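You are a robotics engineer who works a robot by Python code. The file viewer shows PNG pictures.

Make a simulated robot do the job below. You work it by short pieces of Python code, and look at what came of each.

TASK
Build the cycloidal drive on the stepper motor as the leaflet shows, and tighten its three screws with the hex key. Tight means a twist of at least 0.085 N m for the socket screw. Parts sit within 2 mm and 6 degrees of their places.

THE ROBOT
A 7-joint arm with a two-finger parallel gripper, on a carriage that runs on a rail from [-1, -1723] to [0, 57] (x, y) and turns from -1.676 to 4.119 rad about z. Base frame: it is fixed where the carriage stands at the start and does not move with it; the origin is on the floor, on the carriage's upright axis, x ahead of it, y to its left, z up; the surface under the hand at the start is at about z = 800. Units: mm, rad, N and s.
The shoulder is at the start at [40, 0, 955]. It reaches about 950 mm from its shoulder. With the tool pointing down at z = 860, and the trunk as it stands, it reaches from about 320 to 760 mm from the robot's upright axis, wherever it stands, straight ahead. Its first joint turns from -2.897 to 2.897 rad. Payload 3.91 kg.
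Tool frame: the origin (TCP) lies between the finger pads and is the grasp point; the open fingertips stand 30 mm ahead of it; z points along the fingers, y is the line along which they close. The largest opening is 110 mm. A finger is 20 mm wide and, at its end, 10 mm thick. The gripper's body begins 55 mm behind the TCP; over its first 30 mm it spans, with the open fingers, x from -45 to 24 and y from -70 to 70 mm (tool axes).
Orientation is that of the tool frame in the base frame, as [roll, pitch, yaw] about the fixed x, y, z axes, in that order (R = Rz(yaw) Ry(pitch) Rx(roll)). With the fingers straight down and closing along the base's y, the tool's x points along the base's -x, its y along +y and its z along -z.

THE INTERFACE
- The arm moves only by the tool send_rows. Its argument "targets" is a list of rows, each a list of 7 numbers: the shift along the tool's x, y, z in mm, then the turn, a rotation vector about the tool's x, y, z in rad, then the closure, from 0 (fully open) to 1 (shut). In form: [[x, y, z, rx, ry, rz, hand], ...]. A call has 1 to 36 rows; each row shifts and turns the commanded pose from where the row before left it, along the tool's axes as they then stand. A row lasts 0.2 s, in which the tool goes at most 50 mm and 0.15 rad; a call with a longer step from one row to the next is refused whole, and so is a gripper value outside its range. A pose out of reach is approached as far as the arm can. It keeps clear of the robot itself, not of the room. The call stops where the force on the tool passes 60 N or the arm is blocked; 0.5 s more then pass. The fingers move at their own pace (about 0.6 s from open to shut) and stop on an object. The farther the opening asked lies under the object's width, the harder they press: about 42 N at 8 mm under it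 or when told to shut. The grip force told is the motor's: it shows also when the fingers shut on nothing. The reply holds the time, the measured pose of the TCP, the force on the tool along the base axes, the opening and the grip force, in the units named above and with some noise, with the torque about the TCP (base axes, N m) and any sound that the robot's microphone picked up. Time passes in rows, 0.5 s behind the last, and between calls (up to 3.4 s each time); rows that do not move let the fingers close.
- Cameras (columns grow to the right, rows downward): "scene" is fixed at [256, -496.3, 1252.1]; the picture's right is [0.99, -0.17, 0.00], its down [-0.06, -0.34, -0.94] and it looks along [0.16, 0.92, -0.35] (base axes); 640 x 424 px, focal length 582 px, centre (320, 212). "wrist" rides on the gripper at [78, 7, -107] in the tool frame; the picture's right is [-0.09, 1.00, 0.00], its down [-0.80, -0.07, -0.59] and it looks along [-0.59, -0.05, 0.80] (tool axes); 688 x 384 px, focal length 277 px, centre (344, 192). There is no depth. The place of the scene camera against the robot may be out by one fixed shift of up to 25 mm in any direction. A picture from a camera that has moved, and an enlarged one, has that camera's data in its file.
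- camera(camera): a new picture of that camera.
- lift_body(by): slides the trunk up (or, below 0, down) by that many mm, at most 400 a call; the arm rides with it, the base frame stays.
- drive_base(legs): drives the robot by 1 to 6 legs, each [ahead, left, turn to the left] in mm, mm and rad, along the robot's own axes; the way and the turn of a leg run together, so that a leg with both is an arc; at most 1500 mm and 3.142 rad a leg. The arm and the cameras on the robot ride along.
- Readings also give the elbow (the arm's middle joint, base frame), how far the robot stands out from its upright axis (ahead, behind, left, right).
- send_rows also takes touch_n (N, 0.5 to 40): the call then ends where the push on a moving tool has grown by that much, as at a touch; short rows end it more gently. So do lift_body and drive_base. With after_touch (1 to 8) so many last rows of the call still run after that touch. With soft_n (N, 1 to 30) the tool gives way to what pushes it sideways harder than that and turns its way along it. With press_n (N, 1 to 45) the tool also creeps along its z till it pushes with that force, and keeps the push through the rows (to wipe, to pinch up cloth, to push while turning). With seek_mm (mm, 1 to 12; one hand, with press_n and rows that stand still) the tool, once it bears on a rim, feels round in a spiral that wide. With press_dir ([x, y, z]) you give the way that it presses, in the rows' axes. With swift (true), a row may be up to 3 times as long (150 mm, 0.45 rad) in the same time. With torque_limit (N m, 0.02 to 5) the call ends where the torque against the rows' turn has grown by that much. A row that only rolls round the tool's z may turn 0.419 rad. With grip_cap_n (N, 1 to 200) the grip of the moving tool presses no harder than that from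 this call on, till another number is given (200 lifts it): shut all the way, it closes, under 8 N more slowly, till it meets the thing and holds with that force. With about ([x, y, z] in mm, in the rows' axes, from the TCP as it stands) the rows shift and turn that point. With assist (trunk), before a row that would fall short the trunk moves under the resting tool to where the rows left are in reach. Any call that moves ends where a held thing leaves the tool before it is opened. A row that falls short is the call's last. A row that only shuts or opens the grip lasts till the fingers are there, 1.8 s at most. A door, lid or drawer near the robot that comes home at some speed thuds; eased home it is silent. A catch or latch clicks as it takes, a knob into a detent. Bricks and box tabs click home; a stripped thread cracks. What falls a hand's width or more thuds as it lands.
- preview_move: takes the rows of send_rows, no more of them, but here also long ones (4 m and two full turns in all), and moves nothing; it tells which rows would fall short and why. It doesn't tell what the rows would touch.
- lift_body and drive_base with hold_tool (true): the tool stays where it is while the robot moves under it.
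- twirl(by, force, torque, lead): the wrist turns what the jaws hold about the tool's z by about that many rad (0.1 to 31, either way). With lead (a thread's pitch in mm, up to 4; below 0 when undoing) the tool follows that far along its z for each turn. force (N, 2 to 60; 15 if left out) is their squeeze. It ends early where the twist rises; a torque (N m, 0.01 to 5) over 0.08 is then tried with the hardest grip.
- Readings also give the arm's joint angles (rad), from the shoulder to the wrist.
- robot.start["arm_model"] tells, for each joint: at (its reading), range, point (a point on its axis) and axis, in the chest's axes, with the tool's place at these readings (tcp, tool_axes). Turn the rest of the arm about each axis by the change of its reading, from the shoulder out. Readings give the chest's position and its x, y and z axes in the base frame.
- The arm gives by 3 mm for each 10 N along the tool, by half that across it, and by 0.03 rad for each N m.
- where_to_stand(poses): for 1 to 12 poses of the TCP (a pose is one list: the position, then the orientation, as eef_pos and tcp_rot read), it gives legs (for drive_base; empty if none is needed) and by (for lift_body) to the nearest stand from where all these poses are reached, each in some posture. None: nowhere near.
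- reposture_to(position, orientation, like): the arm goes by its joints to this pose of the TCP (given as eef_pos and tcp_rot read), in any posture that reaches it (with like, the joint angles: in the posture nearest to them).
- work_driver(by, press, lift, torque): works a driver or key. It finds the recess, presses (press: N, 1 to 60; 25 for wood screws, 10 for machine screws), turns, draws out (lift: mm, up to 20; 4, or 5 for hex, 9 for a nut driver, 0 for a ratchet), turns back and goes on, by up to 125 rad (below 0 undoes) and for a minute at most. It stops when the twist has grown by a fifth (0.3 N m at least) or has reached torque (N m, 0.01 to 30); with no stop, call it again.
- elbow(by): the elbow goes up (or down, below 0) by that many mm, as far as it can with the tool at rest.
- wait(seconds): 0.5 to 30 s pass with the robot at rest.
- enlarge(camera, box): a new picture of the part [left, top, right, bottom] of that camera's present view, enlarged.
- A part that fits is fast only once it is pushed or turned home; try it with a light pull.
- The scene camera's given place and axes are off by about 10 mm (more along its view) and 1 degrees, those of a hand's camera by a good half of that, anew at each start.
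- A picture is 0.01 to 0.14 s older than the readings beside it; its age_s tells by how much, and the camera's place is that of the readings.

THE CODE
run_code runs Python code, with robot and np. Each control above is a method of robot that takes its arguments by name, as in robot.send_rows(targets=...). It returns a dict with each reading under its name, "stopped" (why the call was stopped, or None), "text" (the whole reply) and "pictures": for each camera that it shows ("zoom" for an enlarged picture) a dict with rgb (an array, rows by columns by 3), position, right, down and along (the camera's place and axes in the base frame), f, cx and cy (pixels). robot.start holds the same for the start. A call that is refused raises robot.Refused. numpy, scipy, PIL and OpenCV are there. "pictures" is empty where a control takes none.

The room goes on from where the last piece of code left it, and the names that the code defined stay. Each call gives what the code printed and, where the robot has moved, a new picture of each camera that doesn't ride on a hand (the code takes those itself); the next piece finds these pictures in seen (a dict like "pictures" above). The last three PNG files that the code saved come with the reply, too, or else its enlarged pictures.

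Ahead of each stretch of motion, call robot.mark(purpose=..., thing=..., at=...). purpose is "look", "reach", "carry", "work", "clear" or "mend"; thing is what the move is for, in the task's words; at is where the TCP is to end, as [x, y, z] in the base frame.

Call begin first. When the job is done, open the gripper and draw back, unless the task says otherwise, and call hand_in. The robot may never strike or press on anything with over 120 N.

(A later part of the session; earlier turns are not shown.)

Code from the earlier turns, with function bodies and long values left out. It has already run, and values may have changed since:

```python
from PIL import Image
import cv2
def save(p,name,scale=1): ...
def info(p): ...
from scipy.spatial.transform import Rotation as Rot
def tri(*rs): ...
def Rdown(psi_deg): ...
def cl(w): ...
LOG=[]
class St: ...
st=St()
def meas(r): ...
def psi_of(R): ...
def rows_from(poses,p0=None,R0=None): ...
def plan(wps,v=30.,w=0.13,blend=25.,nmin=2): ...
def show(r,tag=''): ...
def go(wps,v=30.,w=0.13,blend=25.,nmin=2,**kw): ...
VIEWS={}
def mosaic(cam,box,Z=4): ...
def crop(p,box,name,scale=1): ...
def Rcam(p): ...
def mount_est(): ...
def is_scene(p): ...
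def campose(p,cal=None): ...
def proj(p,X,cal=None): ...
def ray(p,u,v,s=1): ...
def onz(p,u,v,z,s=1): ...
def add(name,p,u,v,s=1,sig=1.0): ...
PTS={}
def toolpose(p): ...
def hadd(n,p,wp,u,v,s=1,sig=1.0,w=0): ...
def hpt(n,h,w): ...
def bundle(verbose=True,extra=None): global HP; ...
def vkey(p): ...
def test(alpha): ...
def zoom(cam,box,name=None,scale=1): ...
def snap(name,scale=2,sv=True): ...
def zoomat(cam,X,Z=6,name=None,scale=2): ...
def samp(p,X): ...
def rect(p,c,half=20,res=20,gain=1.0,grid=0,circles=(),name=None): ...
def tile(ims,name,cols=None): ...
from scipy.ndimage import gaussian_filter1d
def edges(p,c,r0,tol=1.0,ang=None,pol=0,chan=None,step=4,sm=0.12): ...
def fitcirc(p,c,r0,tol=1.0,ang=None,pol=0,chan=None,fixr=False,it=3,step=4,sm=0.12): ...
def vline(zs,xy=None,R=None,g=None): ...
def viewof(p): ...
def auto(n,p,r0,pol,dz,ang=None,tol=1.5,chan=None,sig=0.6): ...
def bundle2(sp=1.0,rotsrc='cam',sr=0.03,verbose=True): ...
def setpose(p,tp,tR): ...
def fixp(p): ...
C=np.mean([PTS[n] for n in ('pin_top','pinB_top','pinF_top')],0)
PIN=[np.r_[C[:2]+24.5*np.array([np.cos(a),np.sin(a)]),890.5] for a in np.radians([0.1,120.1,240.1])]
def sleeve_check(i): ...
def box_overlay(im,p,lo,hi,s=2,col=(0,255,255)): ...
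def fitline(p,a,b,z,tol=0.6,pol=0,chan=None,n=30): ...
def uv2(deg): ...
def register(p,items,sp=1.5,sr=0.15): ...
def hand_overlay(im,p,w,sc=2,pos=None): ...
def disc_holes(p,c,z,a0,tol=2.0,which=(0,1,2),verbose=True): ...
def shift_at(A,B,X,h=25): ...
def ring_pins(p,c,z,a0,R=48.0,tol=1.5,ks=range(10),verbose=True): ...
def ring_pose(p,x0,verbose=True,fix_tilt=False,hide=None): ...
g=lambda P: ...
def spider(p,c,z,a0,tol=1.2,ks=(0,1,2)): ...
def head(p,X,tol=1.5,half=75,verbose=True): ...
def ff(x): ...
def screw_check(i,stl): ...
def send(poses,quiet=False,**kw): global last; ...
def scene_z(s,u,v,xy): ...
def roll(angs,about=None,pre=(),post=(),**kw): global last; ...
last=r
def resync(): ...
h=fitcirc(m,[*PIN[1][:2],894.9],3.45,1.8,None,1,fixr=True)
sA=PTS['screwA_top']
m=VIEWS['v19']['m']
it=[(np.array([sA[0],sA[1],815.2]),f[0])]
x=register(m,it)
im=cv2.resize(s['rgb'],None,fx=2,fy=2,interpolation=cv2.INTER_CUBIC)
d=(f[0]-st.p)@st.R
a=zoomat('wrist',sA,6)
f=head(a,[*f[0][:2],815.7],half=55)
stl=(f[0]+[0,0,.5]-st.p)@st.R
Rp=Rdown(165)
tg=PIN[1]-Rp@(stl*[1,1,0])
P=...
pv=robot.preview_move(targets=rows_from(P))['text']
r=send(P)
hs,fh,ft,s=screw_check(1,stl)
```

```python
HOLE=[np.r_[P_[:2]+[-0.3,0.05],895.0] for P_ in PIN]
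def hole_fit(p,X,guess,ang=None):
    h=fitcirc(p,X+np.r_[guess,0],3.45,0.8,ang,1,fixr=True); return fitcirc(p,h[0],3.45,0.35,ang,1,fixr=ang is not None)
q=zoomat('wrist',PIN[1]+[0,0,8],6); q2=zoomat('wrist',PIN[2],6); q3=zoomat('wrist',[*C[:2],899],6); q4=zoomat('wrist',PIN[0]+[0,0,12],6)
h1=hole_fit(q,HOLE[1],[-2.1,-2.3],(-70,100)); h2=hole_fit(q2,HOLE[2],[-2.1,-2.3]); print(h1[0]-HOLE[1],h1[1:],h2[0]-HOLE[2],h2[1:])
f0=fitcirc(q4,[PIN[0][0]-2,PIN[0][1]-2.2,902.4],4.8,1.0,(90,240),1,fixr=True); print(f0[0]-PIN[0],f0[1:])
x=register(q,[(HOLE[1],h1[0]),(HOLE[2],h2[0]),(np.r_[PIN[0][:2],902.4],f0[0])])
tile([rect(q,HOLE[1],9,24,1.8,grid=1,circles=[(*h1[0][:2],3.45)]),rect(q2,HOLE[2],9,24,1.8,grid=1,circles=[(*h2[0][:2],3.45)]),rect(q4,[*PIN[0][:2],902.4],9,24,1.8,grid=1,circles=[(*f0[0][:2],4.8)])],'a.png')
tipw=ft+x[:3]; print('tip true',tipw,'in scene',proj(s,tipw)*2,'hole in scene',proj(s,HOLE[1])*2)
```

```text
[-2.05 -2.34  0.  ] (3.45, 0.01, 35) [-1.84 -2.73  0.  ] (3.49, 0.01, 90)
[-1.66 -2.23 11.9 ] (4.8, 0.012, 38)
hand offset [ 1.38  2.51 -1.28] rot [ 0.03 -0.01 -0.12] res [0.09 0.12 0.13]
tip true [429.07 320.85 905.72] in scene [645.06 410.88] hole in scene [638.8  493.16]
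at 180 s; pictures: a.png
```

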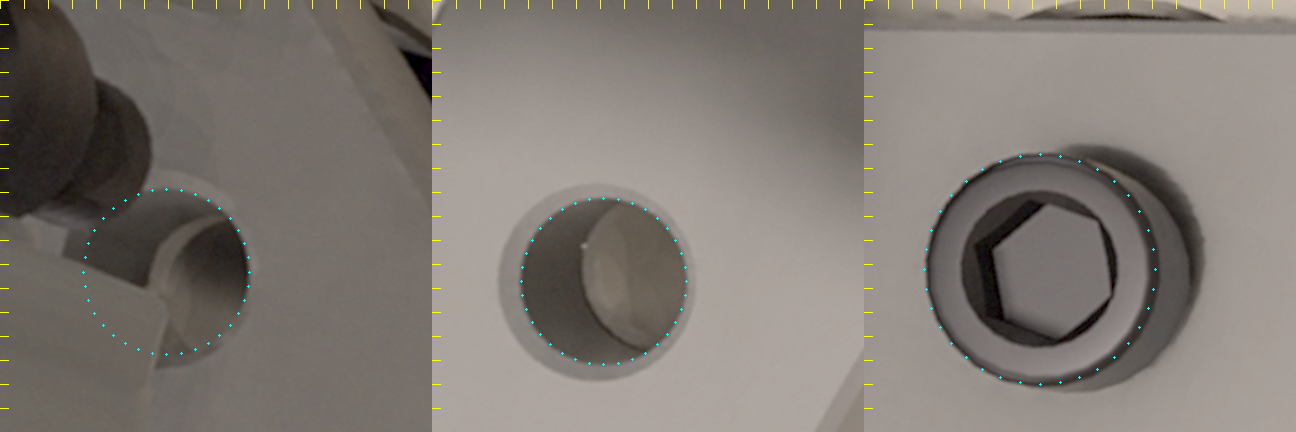

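```python
st.p=st.p+x[:3]+[0,0,0.3]
dxy=(np.array([PIN[1][0]-0.15,PIN[1][1]])-tipw[:2])
r=send(vline([944.5,942,939.5,937.3,935.5,934,932.8,931.8,930.9,930.1,929.3,928.5],xy=st.p[:2]+dxy),touch_n=4)
s=zoomat('scene',[*PIN[1][:2],900],6,'b.png'); q=zoomat('wrist',PIN[1]+[0,0,12],5,'c.png')
f=head(q,st.p+st.R@stl,half=55); print((f[0]+[0,0,.5]-st.p)@st.R)
```

```text
t 182.4 pos [428.6 318.7 932.3] cmd [428.34 318.19 932.3 ] psi 164.76 rerr(deg) [-0.14  0.04 -0.24] F [0.0, 2.7, 0.9] M [0.08, -0.02, 0.05] w 9.0 gf 23.5 stop stopped in row 10: the force on the tool changed by as much as was asked; the commanded pose now lies on the row's line, as far along as the tool got
head (array([428.67, 318.04, 906.7 ]), 4.8, 0.011, 27)
[ 0.36  0.07 25.1 ]
at 182 s; pictures: scene, b.png, c.png
```

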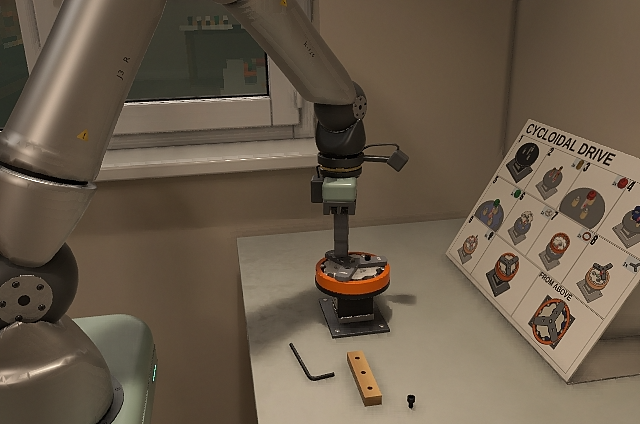

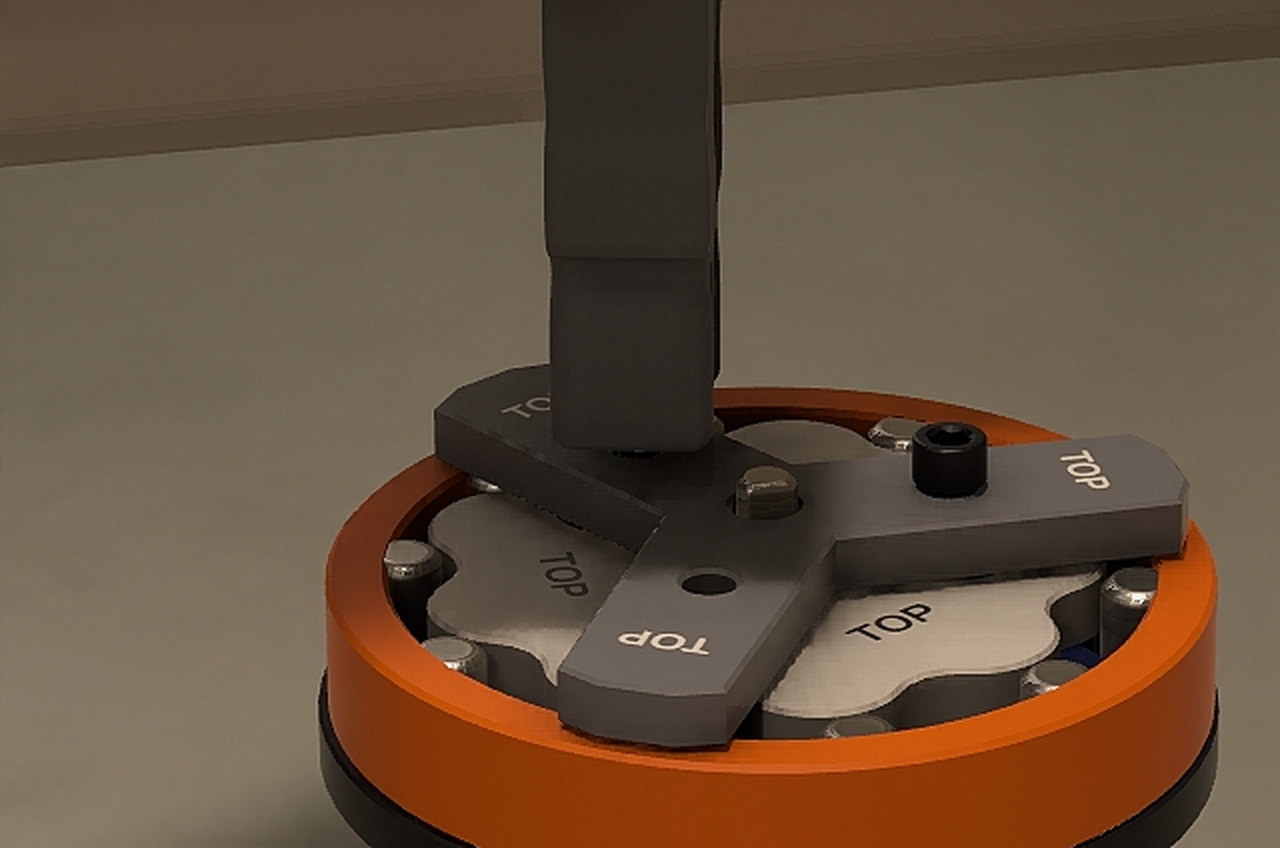

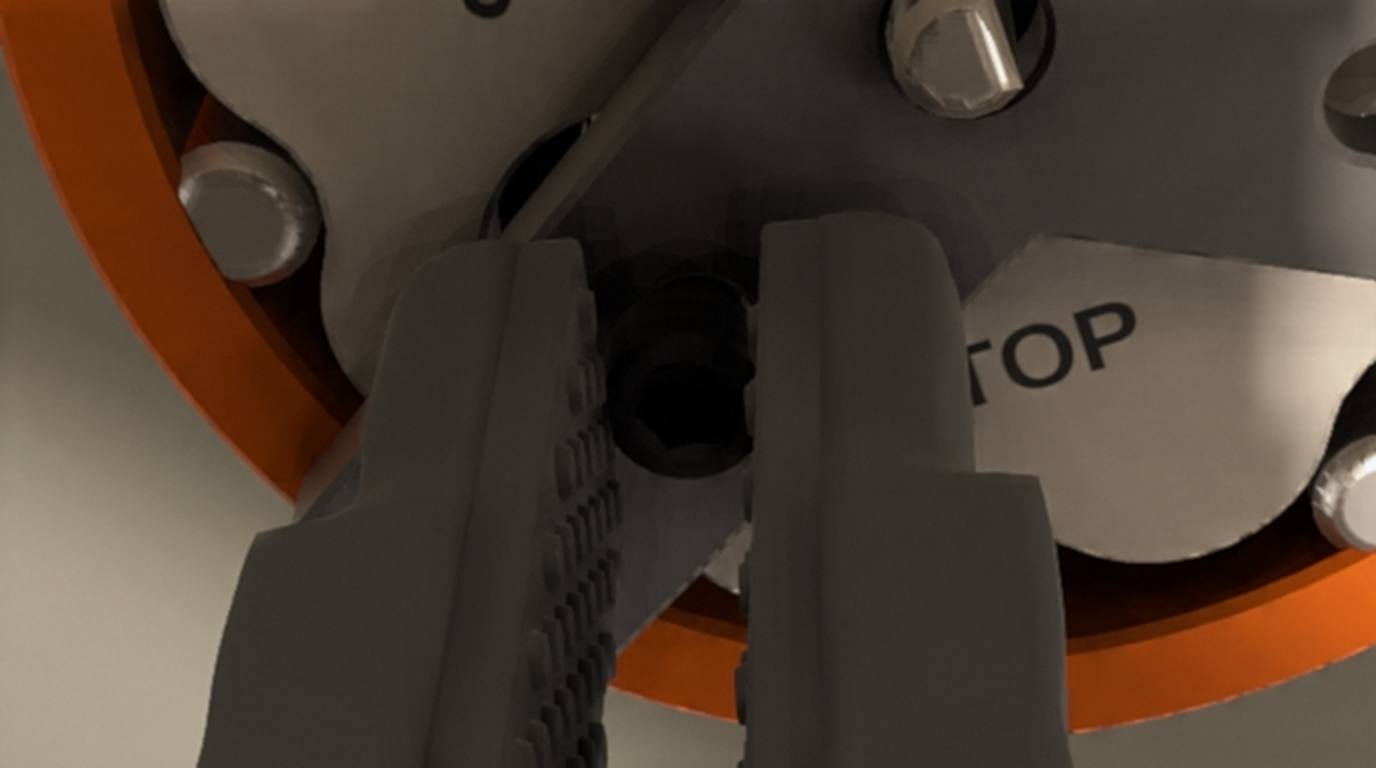

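```python
def reg_drive(items,guess=(0,0),verbose=True):
    """items: dict index-> 'hole' or head-top height"""
    it=[]; ps=psi_of(st.R); q=None
    for i,kind in items.items():
        X=HOLE[i] if kind=='hole' else np.r_[PIN[i][:2],kind-.5]
        q=zoomat('wrist',X,6)
        if kind=='hole': h=fitcirc(q,X+np.r_[guess,0],3.45,1.4,None,1,fixr=True); h=fitcirc(q,h[0],3.45,0.35,None,1)
        else:
            o,_=campose(q); a_=np.degrees(np.arctan2(*(X-o)[1::-1])); h=fitcirc(q,X+np.r_[guess,0],4.8,1.4,(a_-75,a_+75),1,fixr=True)
        if verbose: print(i,kind,h[0]-X,h[1:])
        it.append((X,h[0]))
    return register(q,it)
x=reg_drive({2:'hole',0:902.9})
s2=zoomat('scene',st.p+[0,0,20],5); im=cv2.resize(s2['rgb'],None,fx=2,fy=2,interpolation=cv2.INTER_CUBIC); hand_overlay(im,s2,9,pos=st.p+x[:3]); Image.fromarray((255*(im/255.)**0.6).astype(np.uint8)).save('b.png')
```

```text
2 hole [ 0.09 -0.54  0.  ] (3.49, 0.01, 87)
0 902.9 [ 0.21 -0.    0.  ] (4.8, 0.011, 38)
hand offset [-0.5   0.32 -1.09] rot [ 0.02  0.02 -0.11] res [0.15 0.15]
at 182 s; pictures: b.png
```

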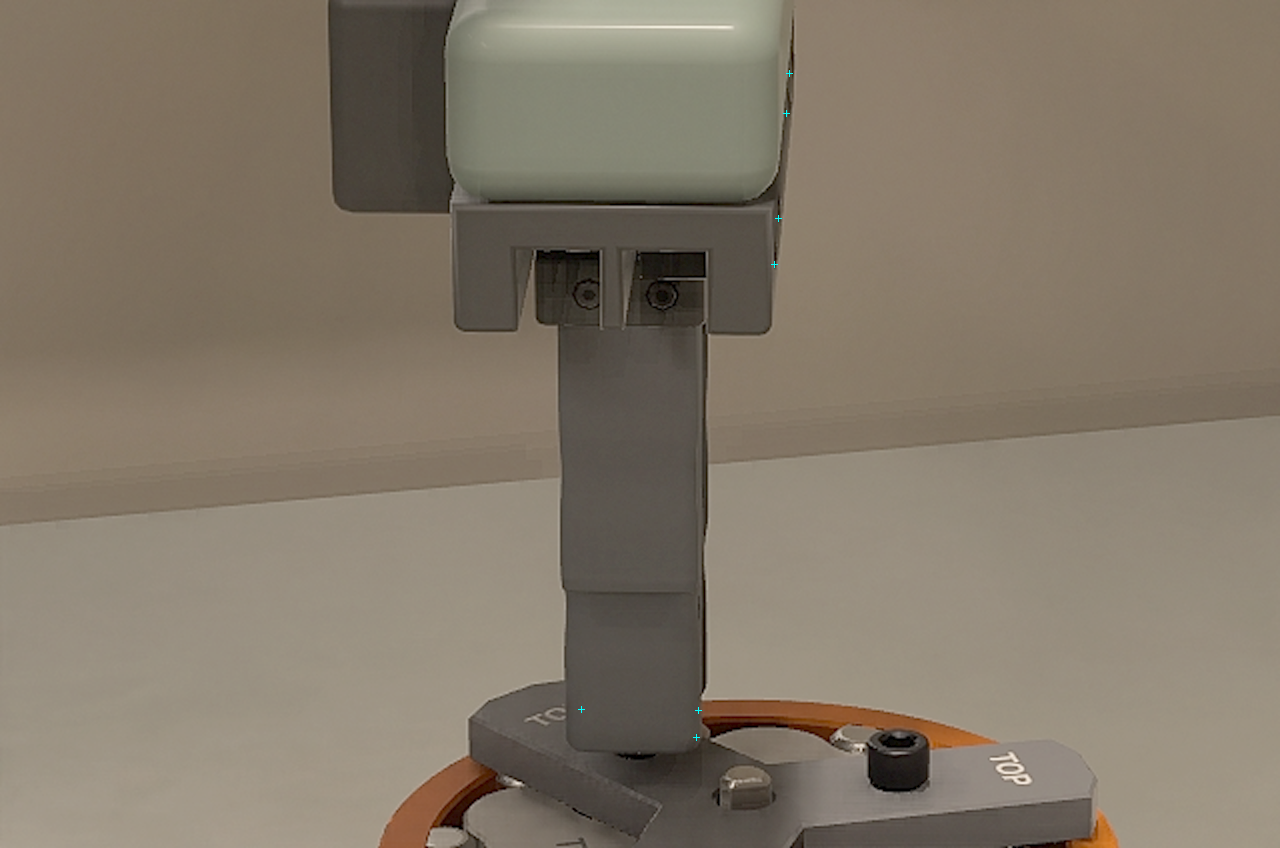

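```python
st.p=st.p+x[:3]
robot.mark(purpose='work',thing='second screw',at=[427.9,318.4,931])
STROKE=[0.15,0.3]+[0.4]*10+[0.25,0.1]
d=st.R.T@np.array([0.1,0.3,-0.7])
r=roll(STROKE,pre=[[*d,0,0,0,1.0]])
s=zoomat('scene',[*PIN[1][:2],900],6,'b.png'); print(r['joint angles'])
x=reg_drive({2:'hole',0:902.9}) if False else None
q=zoomat('wrist',PIN[1]+[0,0,12],3,'c.png')
```

```text
t 185.8 pos [427.4 317.6 933.2] cmd [427.95 318.81 930.51] psi -110.73 rerr(deg) [ 0.02  0.21 -0.71] F [0.3, 2.6, -0.6] M [0.14, -0.06, 0.0] w 8.9 gf 22.9 stop None
[-1.26, 0.545, -0.85, 1.943, 0.525, 0.894, 2.07]
at 186 s; pictures: scene, b.png, c.png
```

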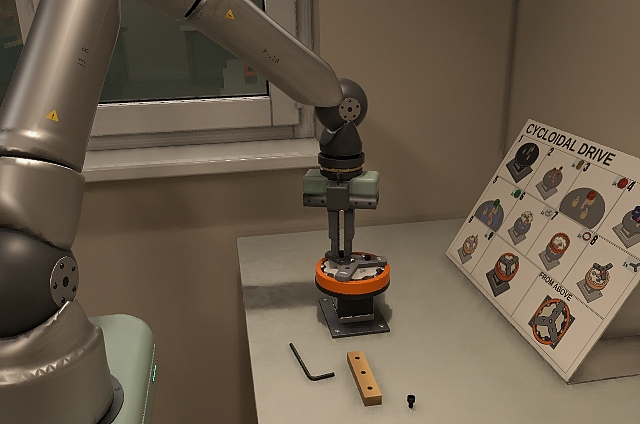

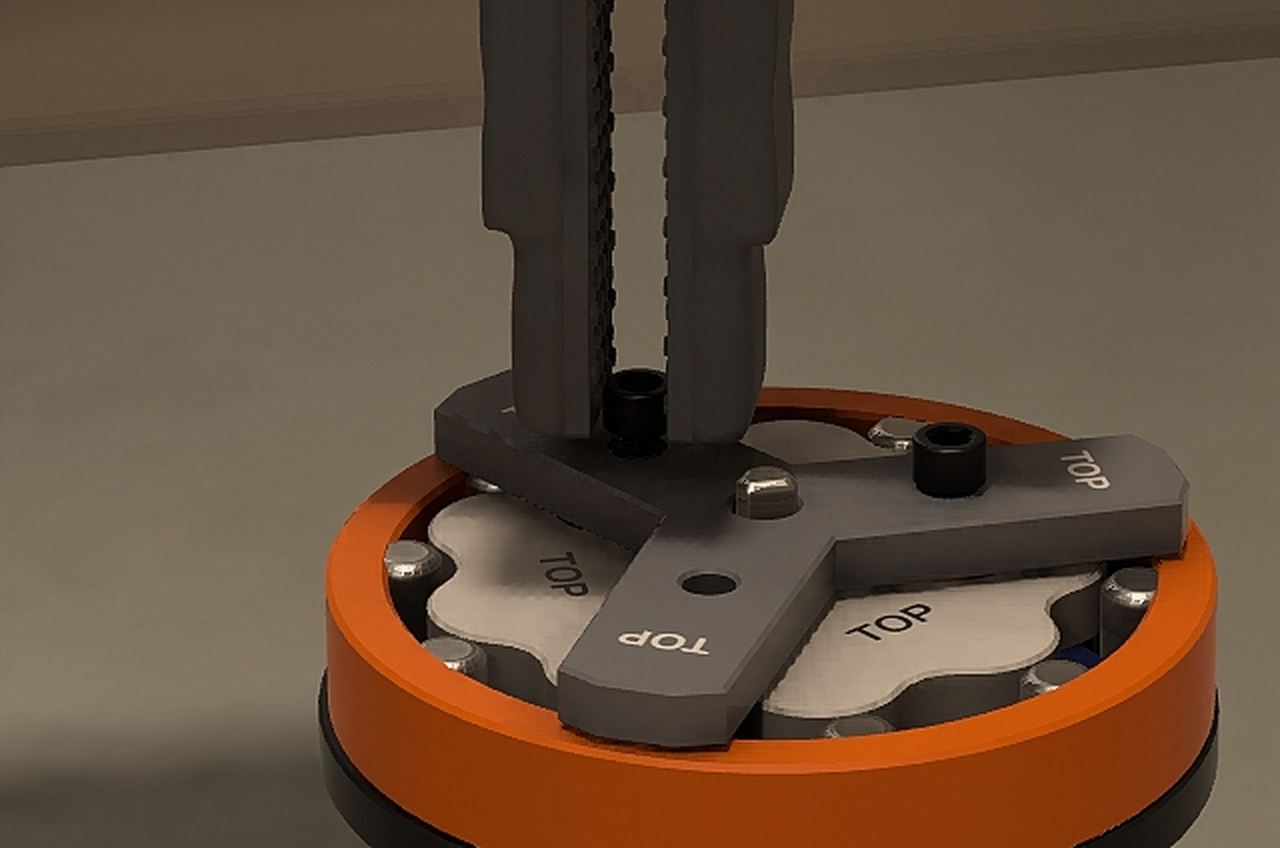

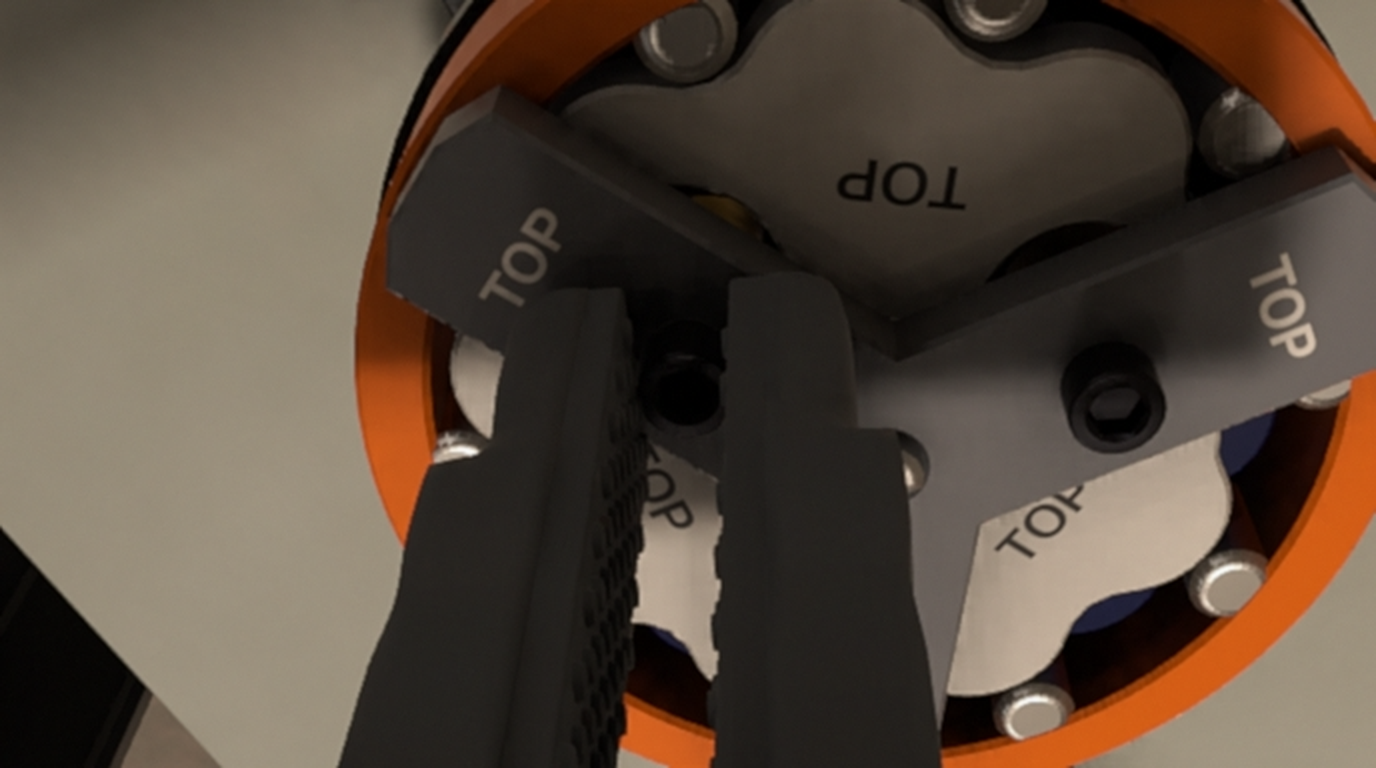

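```python
def cycle(shift=(0,0,0),stroke=STROKE,gw=6.5):
    global last
    d=st.R.T@np.array(shift,float); o=cl(16.5); g=cl(gw)
    rows=[[0,0,0,0,0,0,o],[*d,0,0,-stroke[0],o]]+[[0,0,0,0,0,-a,o] for a in stroke[1:]]+[[0,0,0,0,0,0,o],[0,0,0,0,0,0,g]]+[[0,0,0,0,0,a,g] for a in stroke]
    r=robot.send_rows(targets=[[float(v) for v in w] for w in rows],grip_cap_n=200); last=r; LOG.append(r); st.p=st.p+np.array(shift); st.g=g; show(r); print(r['joint angles']); return r
def headtop(i,s):
    # height of the head's far top edge in the scene picture
    im=s['rgb'].astype(float).mean(2); best=[]
    zs=np.arange(909,899,-0.05); o,_=campose(s); dd=(PIN[i][:2]-o[:2]); dd/=np.linalg.norm(dd)
    v=samp(s,np.array([[[*(PIN[i][:2]+4.5*dd),z_] for z_ in zs]]))[0].astype(float).mean(1); g=gaussian_filter1d(v,3,order=1)
    return round(zs[g.argmin()],2)
print(headtop(0,s),headtop(1,s))
for k in range(3):
    r=cycle((0,0.4,0.3) if k==0 else (0,0,0))
    s=zoomat('scene',[*PIN[1][:2],900],6,'b.png'); print('head top',headtop(1,s))
    if r['stopped'] or r['width']<7.5: break
```

```text
899.35 906.05
 t 192.6 pos [427.3 317.2 933.1] cmd [427.95 319.21 930.81] psi -110.79 rerr(deg) [ 0.22  0.26 -0.77] F [0.2, 3.2, 0.2] M [0.07, -0.02, 0.04] w 9.2 gf 14.8 stop None
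[-1.251, 0.539, -0.84, 1.944, 0.522, 0.89, 2.073]
head top 905.25
 t 199.8 pos [427.3 317.6 933.5] cmd [427.95 319.21 930.81] psi -110.67 rerr(deg) [ 0.18 -0.17 -0.65] F [0.9, 3.4, -0.3] M [0.09, -0.01, 0.01] w 8.0 gf 9.7 stop None
[-1.25, 0.534, -0.834, 1.946, 0.513, 0.881, 2.08]
head top 904.6
 t 206.9 pos [428.3 316.9 933.2] cmd [427.95 319.21 930.81] psi -110.33 rerr(deg) [-0.04  0.23 -0.31] F [0.1, -0.5, -0.6] M [0.02, -0.04, 0.01] w 8.0 gf 8.8 stop None
[-1.257, 0.541, -0.845, 1.943, 0.52, 0.894, 2.07]
head top 903.8
at 207 s; pictures: scene, b.png
```

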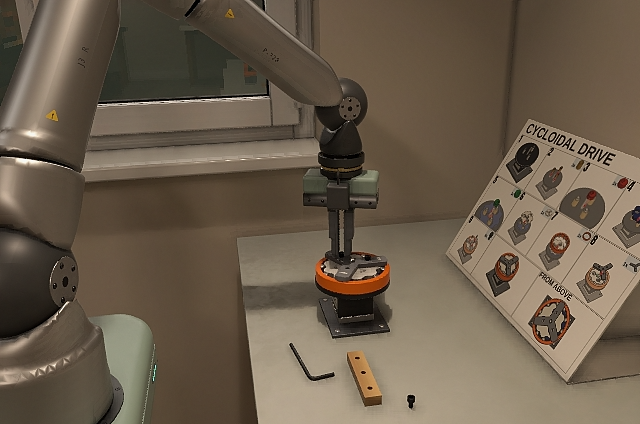

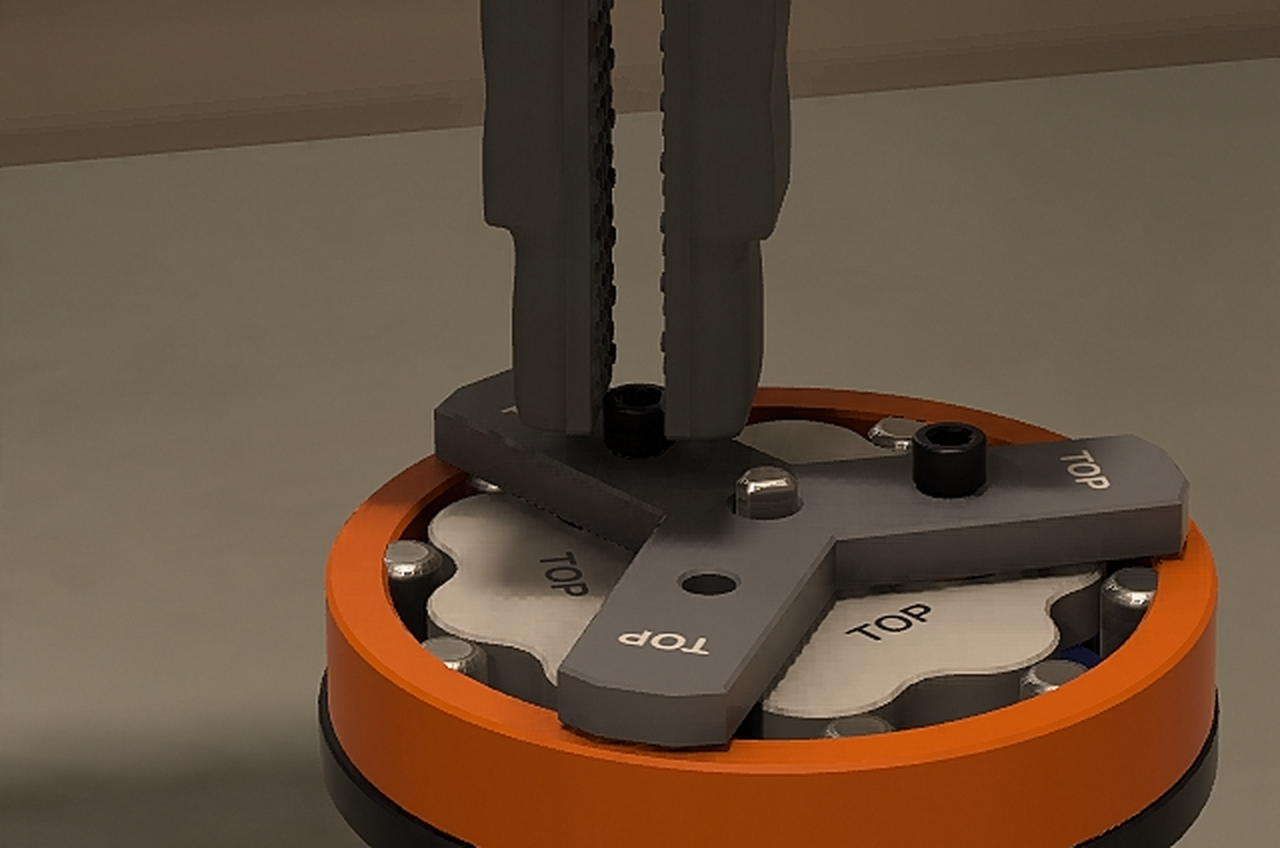

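```python
robot.mark(purpose='clear',thing='second screw',at=[st.p[0],st.p[1],950])
send([(st.p,st.R,cl(17))],quiet=True)
sC=PTS['screwC_top'].copy(); sC[2]=815.7
robot.mark(purpose='reach',thing='third screw',at=[sC[0],sC[1],841])
P=plan([([st.p[0],st.p[1]-2,952],Rdown(-102),cl(20)),([448,170,950],Rdown(-45),cl(22)),([sC[0],sC[1]+3,895],Rdown(-5),cl(22)),([sC[0],sC[1],863],Rdown(0),cl(22))],v=30,w=0.145,blend=20)
pv=robot.preview_move(targets=rows_from(P))['text']; print(pv); assert 'every row' in pv
r=send(P); print(r['joint angles'])
p=snap('v20'); a=zoomat('wrist',sC,6); f=head(a,sC,2.4); f=head(a,f[0]+[0,0,.5],1.0)
m=VIEWS['v20']['m']=fixp(mosaic('wrist',[344,0,688,288])); it=[(sC-[0,0,.5],f[0])]
for n in ('blk1','blk2','blk3'):
    c_=fitcirc(m,PTS[n]+np.r_[f[0][:2]-sC[:2],0],3.3,1.5,None,1,fixr=True); print(n,c_[0]-PTS[n],c_[1:])
    if c_[3]>60: it.append((PTS[n],c_[0]))
x=register(m,it)
rect(a,sC-[0,0,.5],12,25,1.8,grid=1,name='a.png',circles=[(*f[0][:2],4.8)]);
s2=zoomat('scene',st.p+[0,0,10],5); im=cv2.resize(s2['rgb'],None,fx=2,fy=2,interpolation=cv2.INTER_CUBIC); hand_overlay(im,s2,22,pos=st.p+x[:3]); Image.fromarray((255*(im/255.)**0.6).astype(np.uint8)).save('b.png')
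```

```text
every row is in reach
 t 211.2 pos [456.7  60.2 864.9] cmd [459.59  62.45 863.  ] psi -0.15 rerr(deg) [-0.03  0.06 -0.15] F [0.7, -0.1, 0.3] M [0.02, 0.02, -0.03] w 21.1 gf 0.1 stop None
[-0.379, 0.471, -0.438, 2.143, 0.354, 0.593, -0.311]
head (array([459.98,  65.64, 815.2 ]), 4.8, 0.02, 38)
head (array([459.98,  65.64, 815.2 ]), 4.8, 0.026, 38)
blk1 [0.89 1.51 0.  ] (3.3, 0.013, 90)
blk2 [1.02 2.22 0.  ] (3.3, 0.027, 90)
blk3 [1.15 2.6  0.  ] (3.3, 0.024, 90)
hand offset [-1.62 -2.98  2.41] rot [ 0.03  0.02 -0.07] res [0.06 0.11 0.09 0.1 ]
at 211 s; pictures: scene, w.png, a.png, b.png
```

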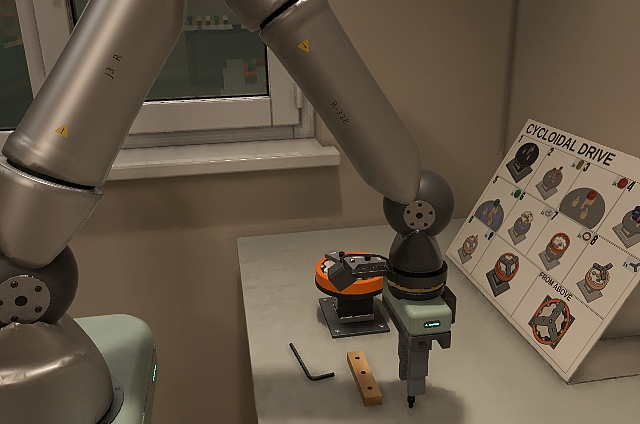

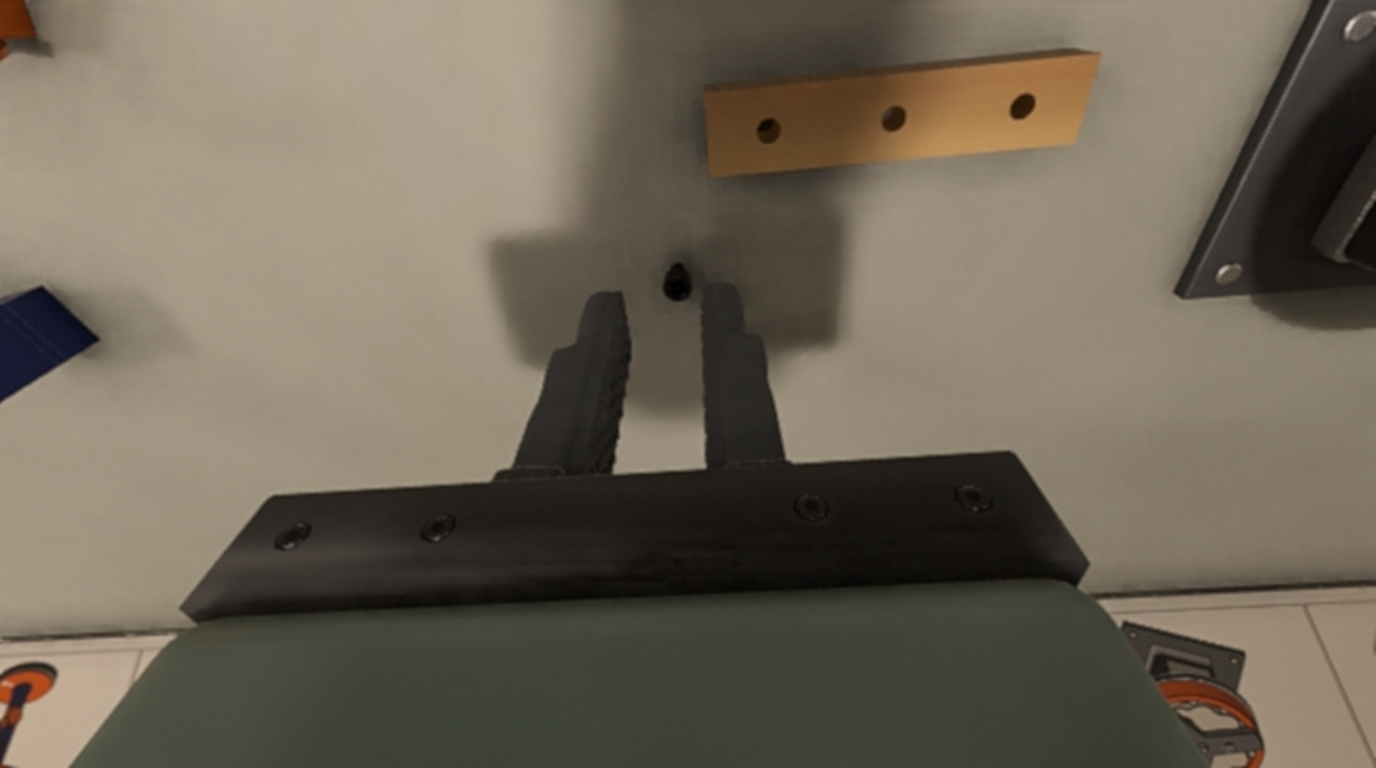

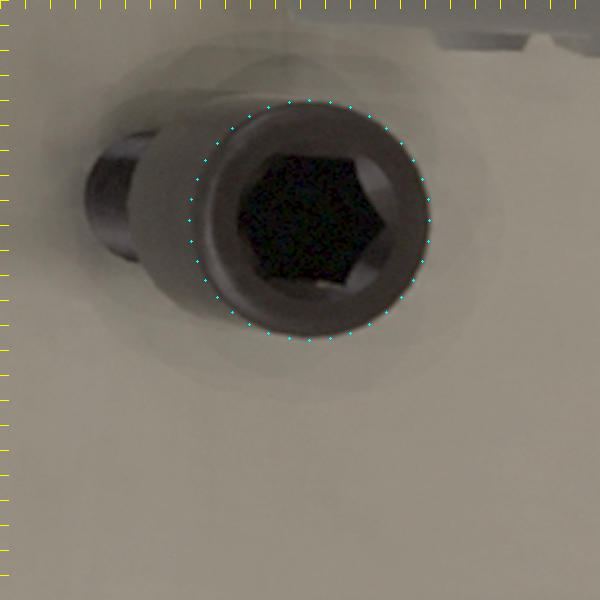

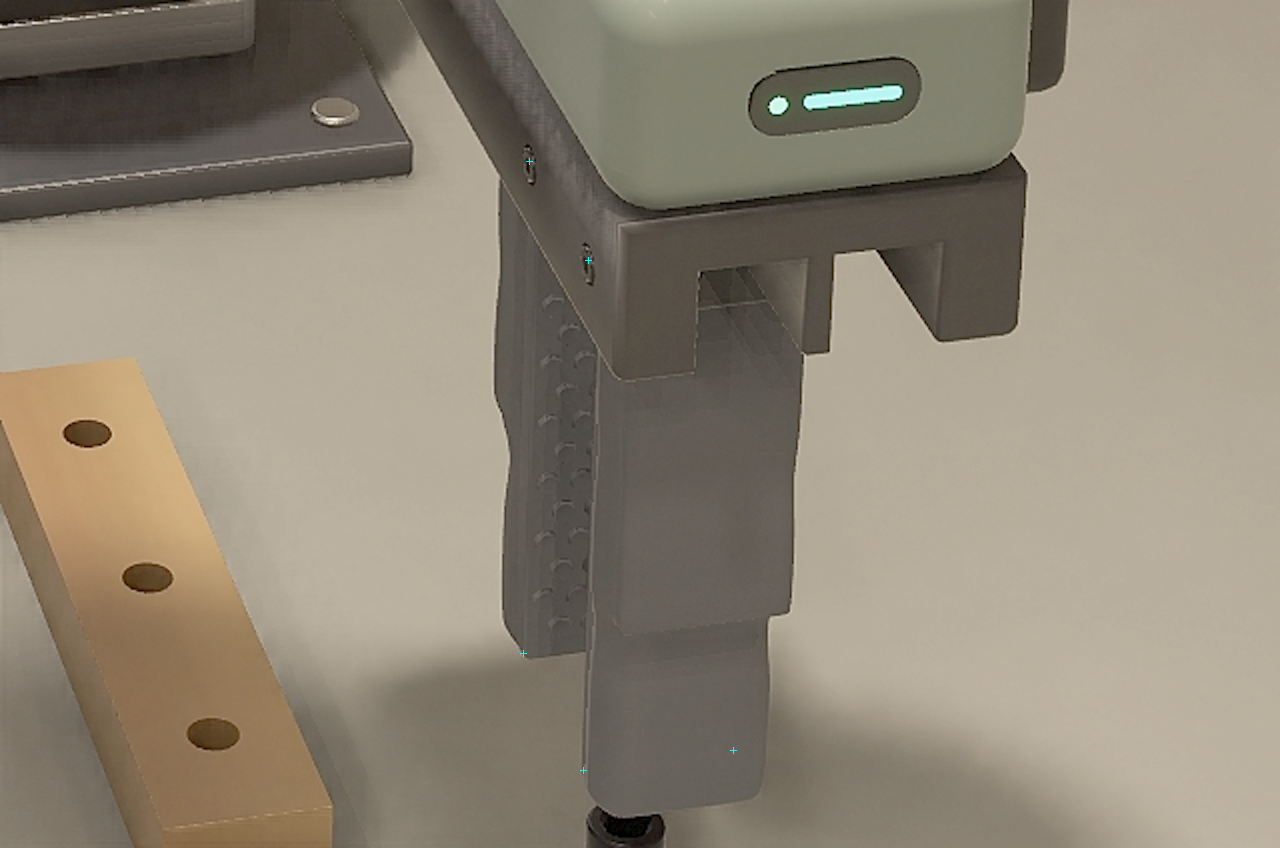

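```python
import inspect
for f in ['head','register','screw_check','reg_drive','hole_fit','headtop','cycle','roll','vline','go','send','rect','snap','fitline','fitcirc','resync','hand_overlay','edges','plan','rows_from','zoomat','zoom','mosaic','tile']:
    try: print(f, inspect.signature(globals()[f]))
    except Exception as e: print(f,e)
print(st.p, psi_of(st.R), st.g, x, sC)
p=snap('c0')
print(type(p))
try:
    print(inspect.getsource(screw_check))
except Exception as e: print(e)
```

```text
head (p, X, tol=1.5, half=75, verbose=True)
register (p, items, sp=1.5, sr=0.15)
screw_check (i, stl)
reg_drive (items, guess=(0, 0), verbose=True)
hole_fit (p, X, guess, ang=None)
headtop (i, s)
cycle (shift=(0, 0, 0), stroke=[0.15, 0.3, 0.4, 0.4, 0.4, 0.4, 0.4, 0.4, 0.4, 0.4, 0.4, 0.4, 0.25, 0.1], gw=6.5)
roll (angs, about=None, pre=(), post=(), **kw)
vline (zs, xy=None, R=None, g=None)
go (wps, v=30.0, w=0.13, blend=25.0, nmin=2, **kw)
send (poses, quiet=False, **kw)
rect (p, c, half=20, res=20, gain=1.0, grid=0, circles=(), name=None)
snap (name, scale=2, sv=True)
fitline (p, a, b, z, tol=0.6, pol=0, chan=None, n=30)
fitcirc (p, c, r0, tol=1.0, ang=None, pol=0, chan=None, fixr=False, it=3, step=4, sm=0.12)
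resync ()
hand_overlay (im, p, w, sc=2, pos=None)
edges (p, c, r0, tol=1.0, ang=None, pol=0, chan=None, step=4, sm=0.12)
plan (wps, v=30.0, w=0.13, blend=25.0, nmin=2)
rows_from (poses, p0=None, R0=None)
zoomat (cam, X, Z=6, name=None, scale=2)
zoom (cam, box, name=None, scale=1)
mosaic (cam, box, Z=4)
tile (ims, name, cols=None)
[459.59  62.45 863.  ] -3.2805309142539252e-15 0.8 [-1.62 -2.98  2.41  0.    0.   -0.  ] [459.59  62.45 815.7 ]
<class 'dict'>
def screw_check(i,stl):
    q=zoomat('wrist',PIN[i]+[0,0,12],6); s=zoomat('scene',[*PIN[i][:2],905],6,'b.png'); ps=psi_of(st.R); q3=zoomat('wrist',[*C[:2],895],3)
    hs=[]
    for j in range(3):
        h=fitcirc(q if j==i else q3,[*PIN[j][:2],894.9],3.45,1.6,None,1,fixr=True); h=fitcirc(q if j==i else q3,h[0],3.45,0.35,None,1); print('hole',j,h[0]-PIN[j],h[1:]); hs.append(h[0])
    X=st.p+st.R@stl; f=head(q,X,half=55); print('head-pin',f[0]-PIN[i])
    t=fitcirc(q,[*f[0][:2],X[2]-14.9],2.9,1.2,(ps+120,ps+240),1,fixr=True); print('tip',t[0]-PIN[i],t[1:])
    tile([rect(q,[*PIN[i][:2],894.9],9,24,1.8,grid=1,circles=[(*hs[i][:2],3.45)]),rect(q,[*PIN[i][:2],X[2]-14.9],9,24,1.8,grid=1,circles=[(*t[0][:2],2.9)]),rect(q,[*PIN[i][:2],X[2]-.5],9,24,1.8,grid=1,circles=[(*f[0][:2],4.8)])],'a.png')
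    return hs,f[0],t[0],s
at 211 s; pictures: w.png
```

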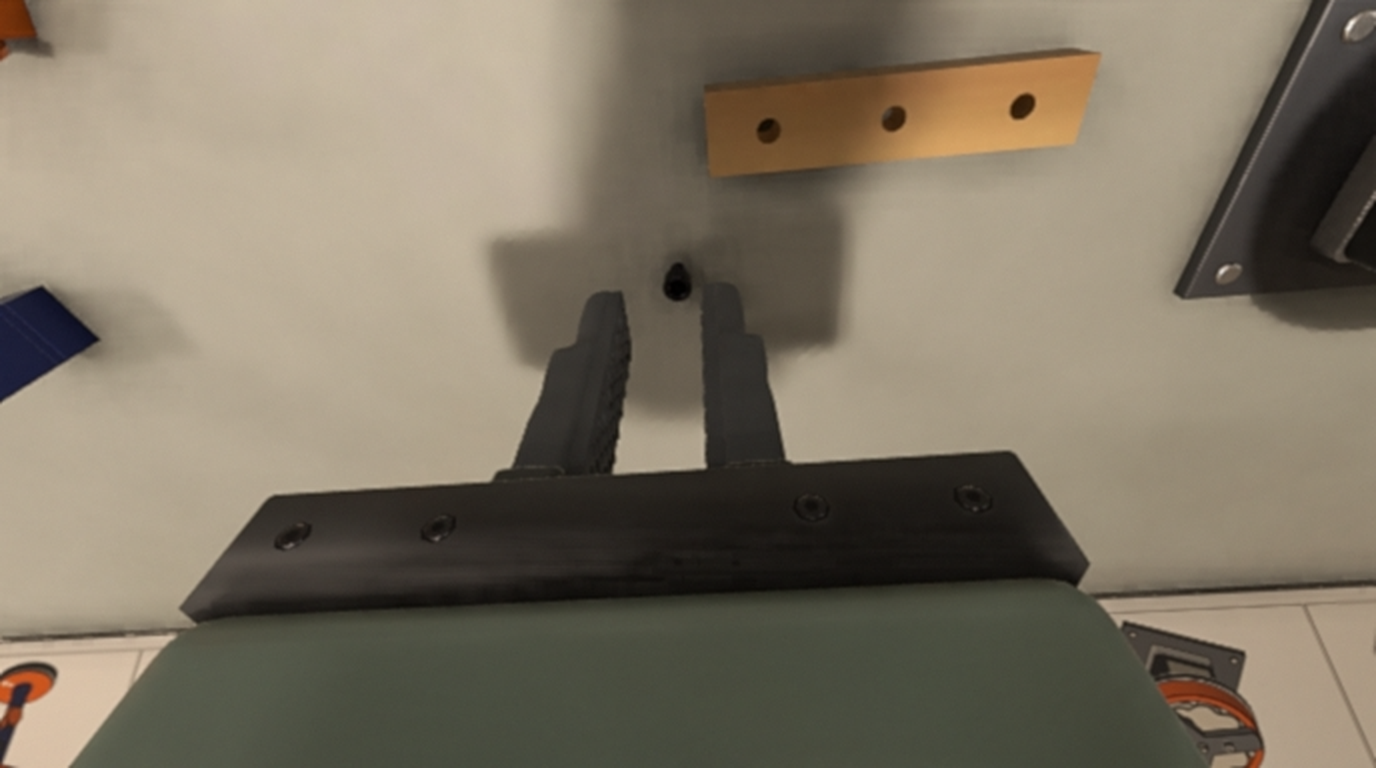

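```python
st.p=st.p+x[:3]+[0,0,-0.3]
robot.mark(purpose='reach',thing='third screw',at=[sC[0],sC[1],840.8])
r=go([([sC[0],sC[1],853],Rdown(0),cl(19)),([sC[0],sC[1],840.8],Rdown(0),cl(18))],v=10,blend=4)
q=zoomat('wrist',sC,6)
f=head(q,sC); print(f[0]-sC)
s=zoomat('scene',sC,6,'b.png')
tile([rect(q,sC-[0,0,.5],14,20,1.8,grid=1,circles=[(*f[0][:2],4.8)])],'a.png')
```

```text
t 212.3 pos [460.   62.3 840.7] cmd [459.59  62.45 840.8 ] psi -0.26 rerr(deg) [-0.03  0.06 -0.26] F [0.0, -0.1, 0.1] M [0.04, -0.02, 0.03] w 18.3 gf 0.0 stop None
head (array([459.47,  62.39, 815.2 ]), 4.8, 0.024, 38)
[-0.12 -0.06 -0.5 ]
at 212 s; pictures: scene, b.png, a.png
```

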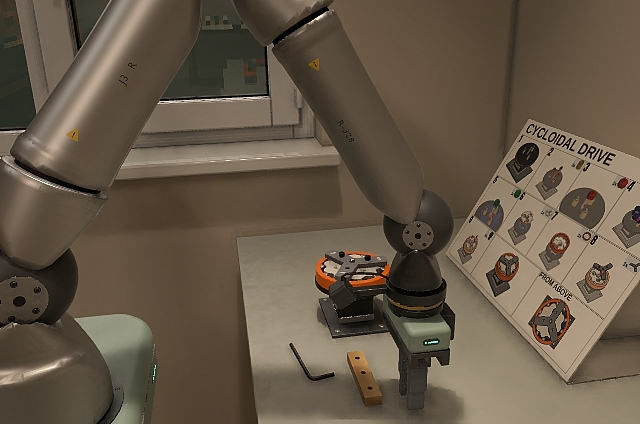

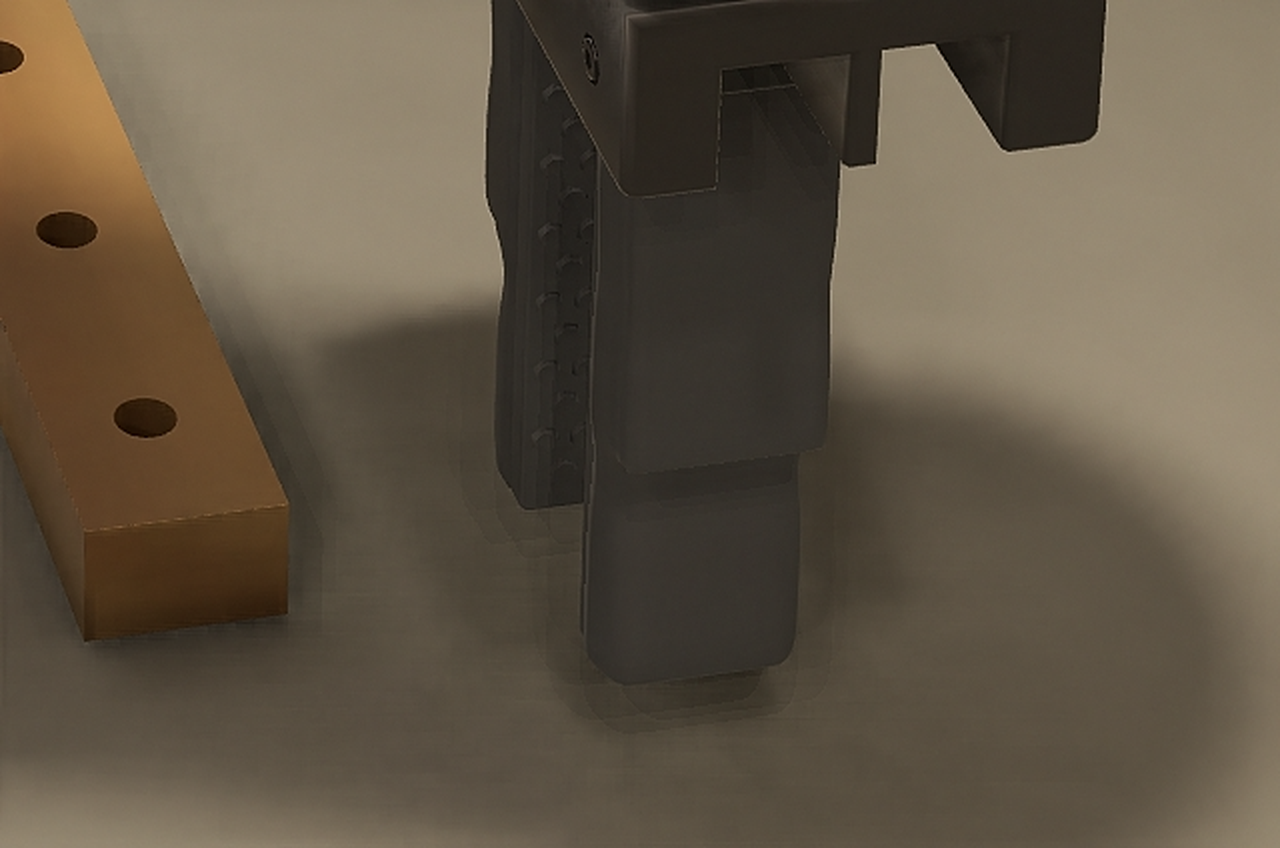

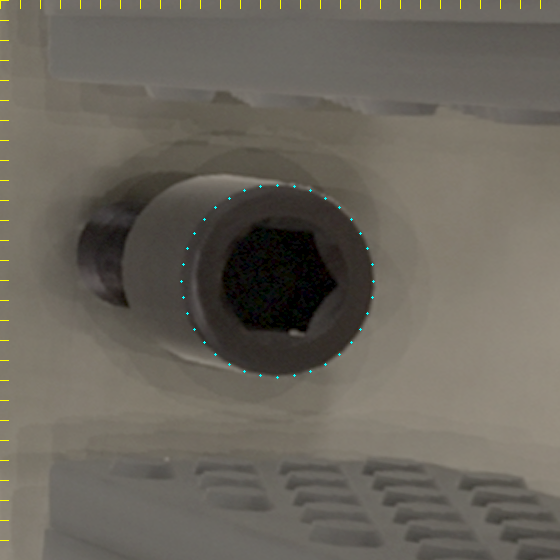

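```python
r=send([(st.p,st.R,1.0)],grip_cap_n=15)
q=zoomat('wrist',sC,6)
f=head(q,sC,half=55); print(f[0]-sC)
stl=st.R.T@(f[0]+[0,0,.5]-st.p); print(stl)
tile([rect(q,sC-[0,0,.5],14,20,1.8,grid=1,circles=[(*f[0][:2],4.8)])],'a.png')
```

```text
t 213.5 pos [460.   62.4 840.6] cmd [459.59  62.45 840.8 ] psi -0.26 rerr(deg) [-0.03  0.06 -0.26] F [0.0, -0.5, 0.3] M [0.02, 0.01, 0.0] w 8.2 gf 25.9 stop None
head (array([459.62,  62.43, 815.2 ]), 4.8, 0.014, 25)
[ 0.04 -0.02 -0.5 ]
[-0.04 -0.02 25.1 ]
at 214 s; pictures: scene, a.png
```

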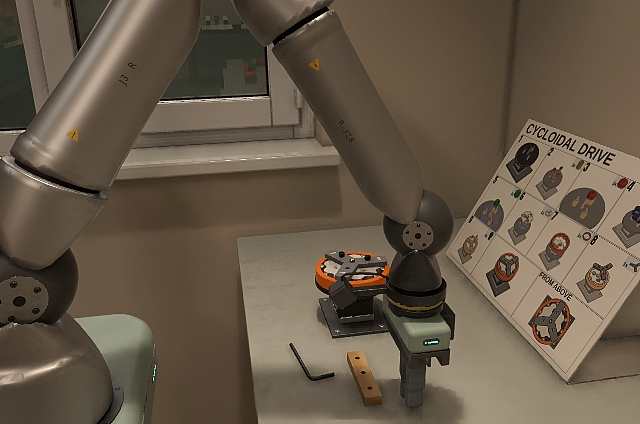

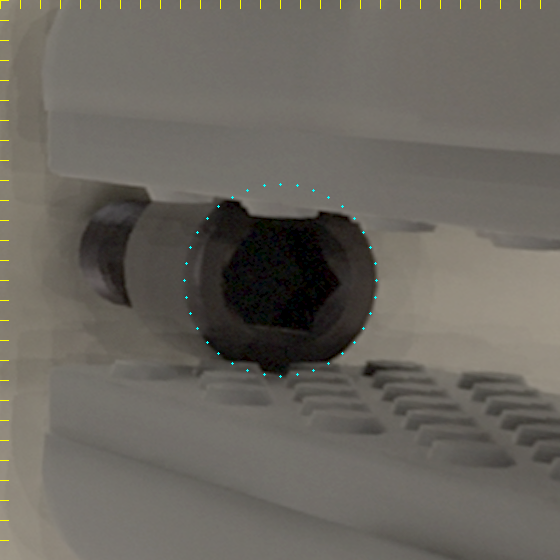

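```python
robot.mark(purpose='carry',thing='third screw',at=[PIN[2][0],PIN[2][1],931.5])
r=go([([sC[0],sC[1],865],Rdown(4),1.0),([450,150,950],Rdown(75),1.0),([PIN[2][0],PIN[2][1]-10,960],Rdown(158),1.0),([PIN[2][0],PIN[2][1],948],Rdown(165),1.0)],v=28,w=0.14,blend=18)
print(r['joint angles'])
q=zoomat('wrist',[*C[:2],895],3,'w.png')
s=zoomat('scene',[*PIN[2][:2],905],6,'b.png')
tile([rect(q,[*C[:2],895],40,10,1.8,grid=5,circles=[(*PIN[j][:2],3.45) for j in range(3)]),rect(q,[*C[:2],902.9],40,10,1.8,grid=5,circles=[(*PIN[j][:2],4.8) for j in range(2)])],'a.png')
```

```text
t 218.6 pos [429.  277.  945.6] cmd [427.95 275.9  948.  ] psi 164.70 rerr(deg) [-0.05 -0.05 -0.3 ] F [0.4, 0.0, 0.3] M [0.02, -0.01, -0.02] w 8.2 gf 25.6 stop None
[-0.351, 0.337, 0.19, 2.0, -0.086, 0.812, -2.285]
at 219 s; pictures: scene, w.png, b.png, a.png
```

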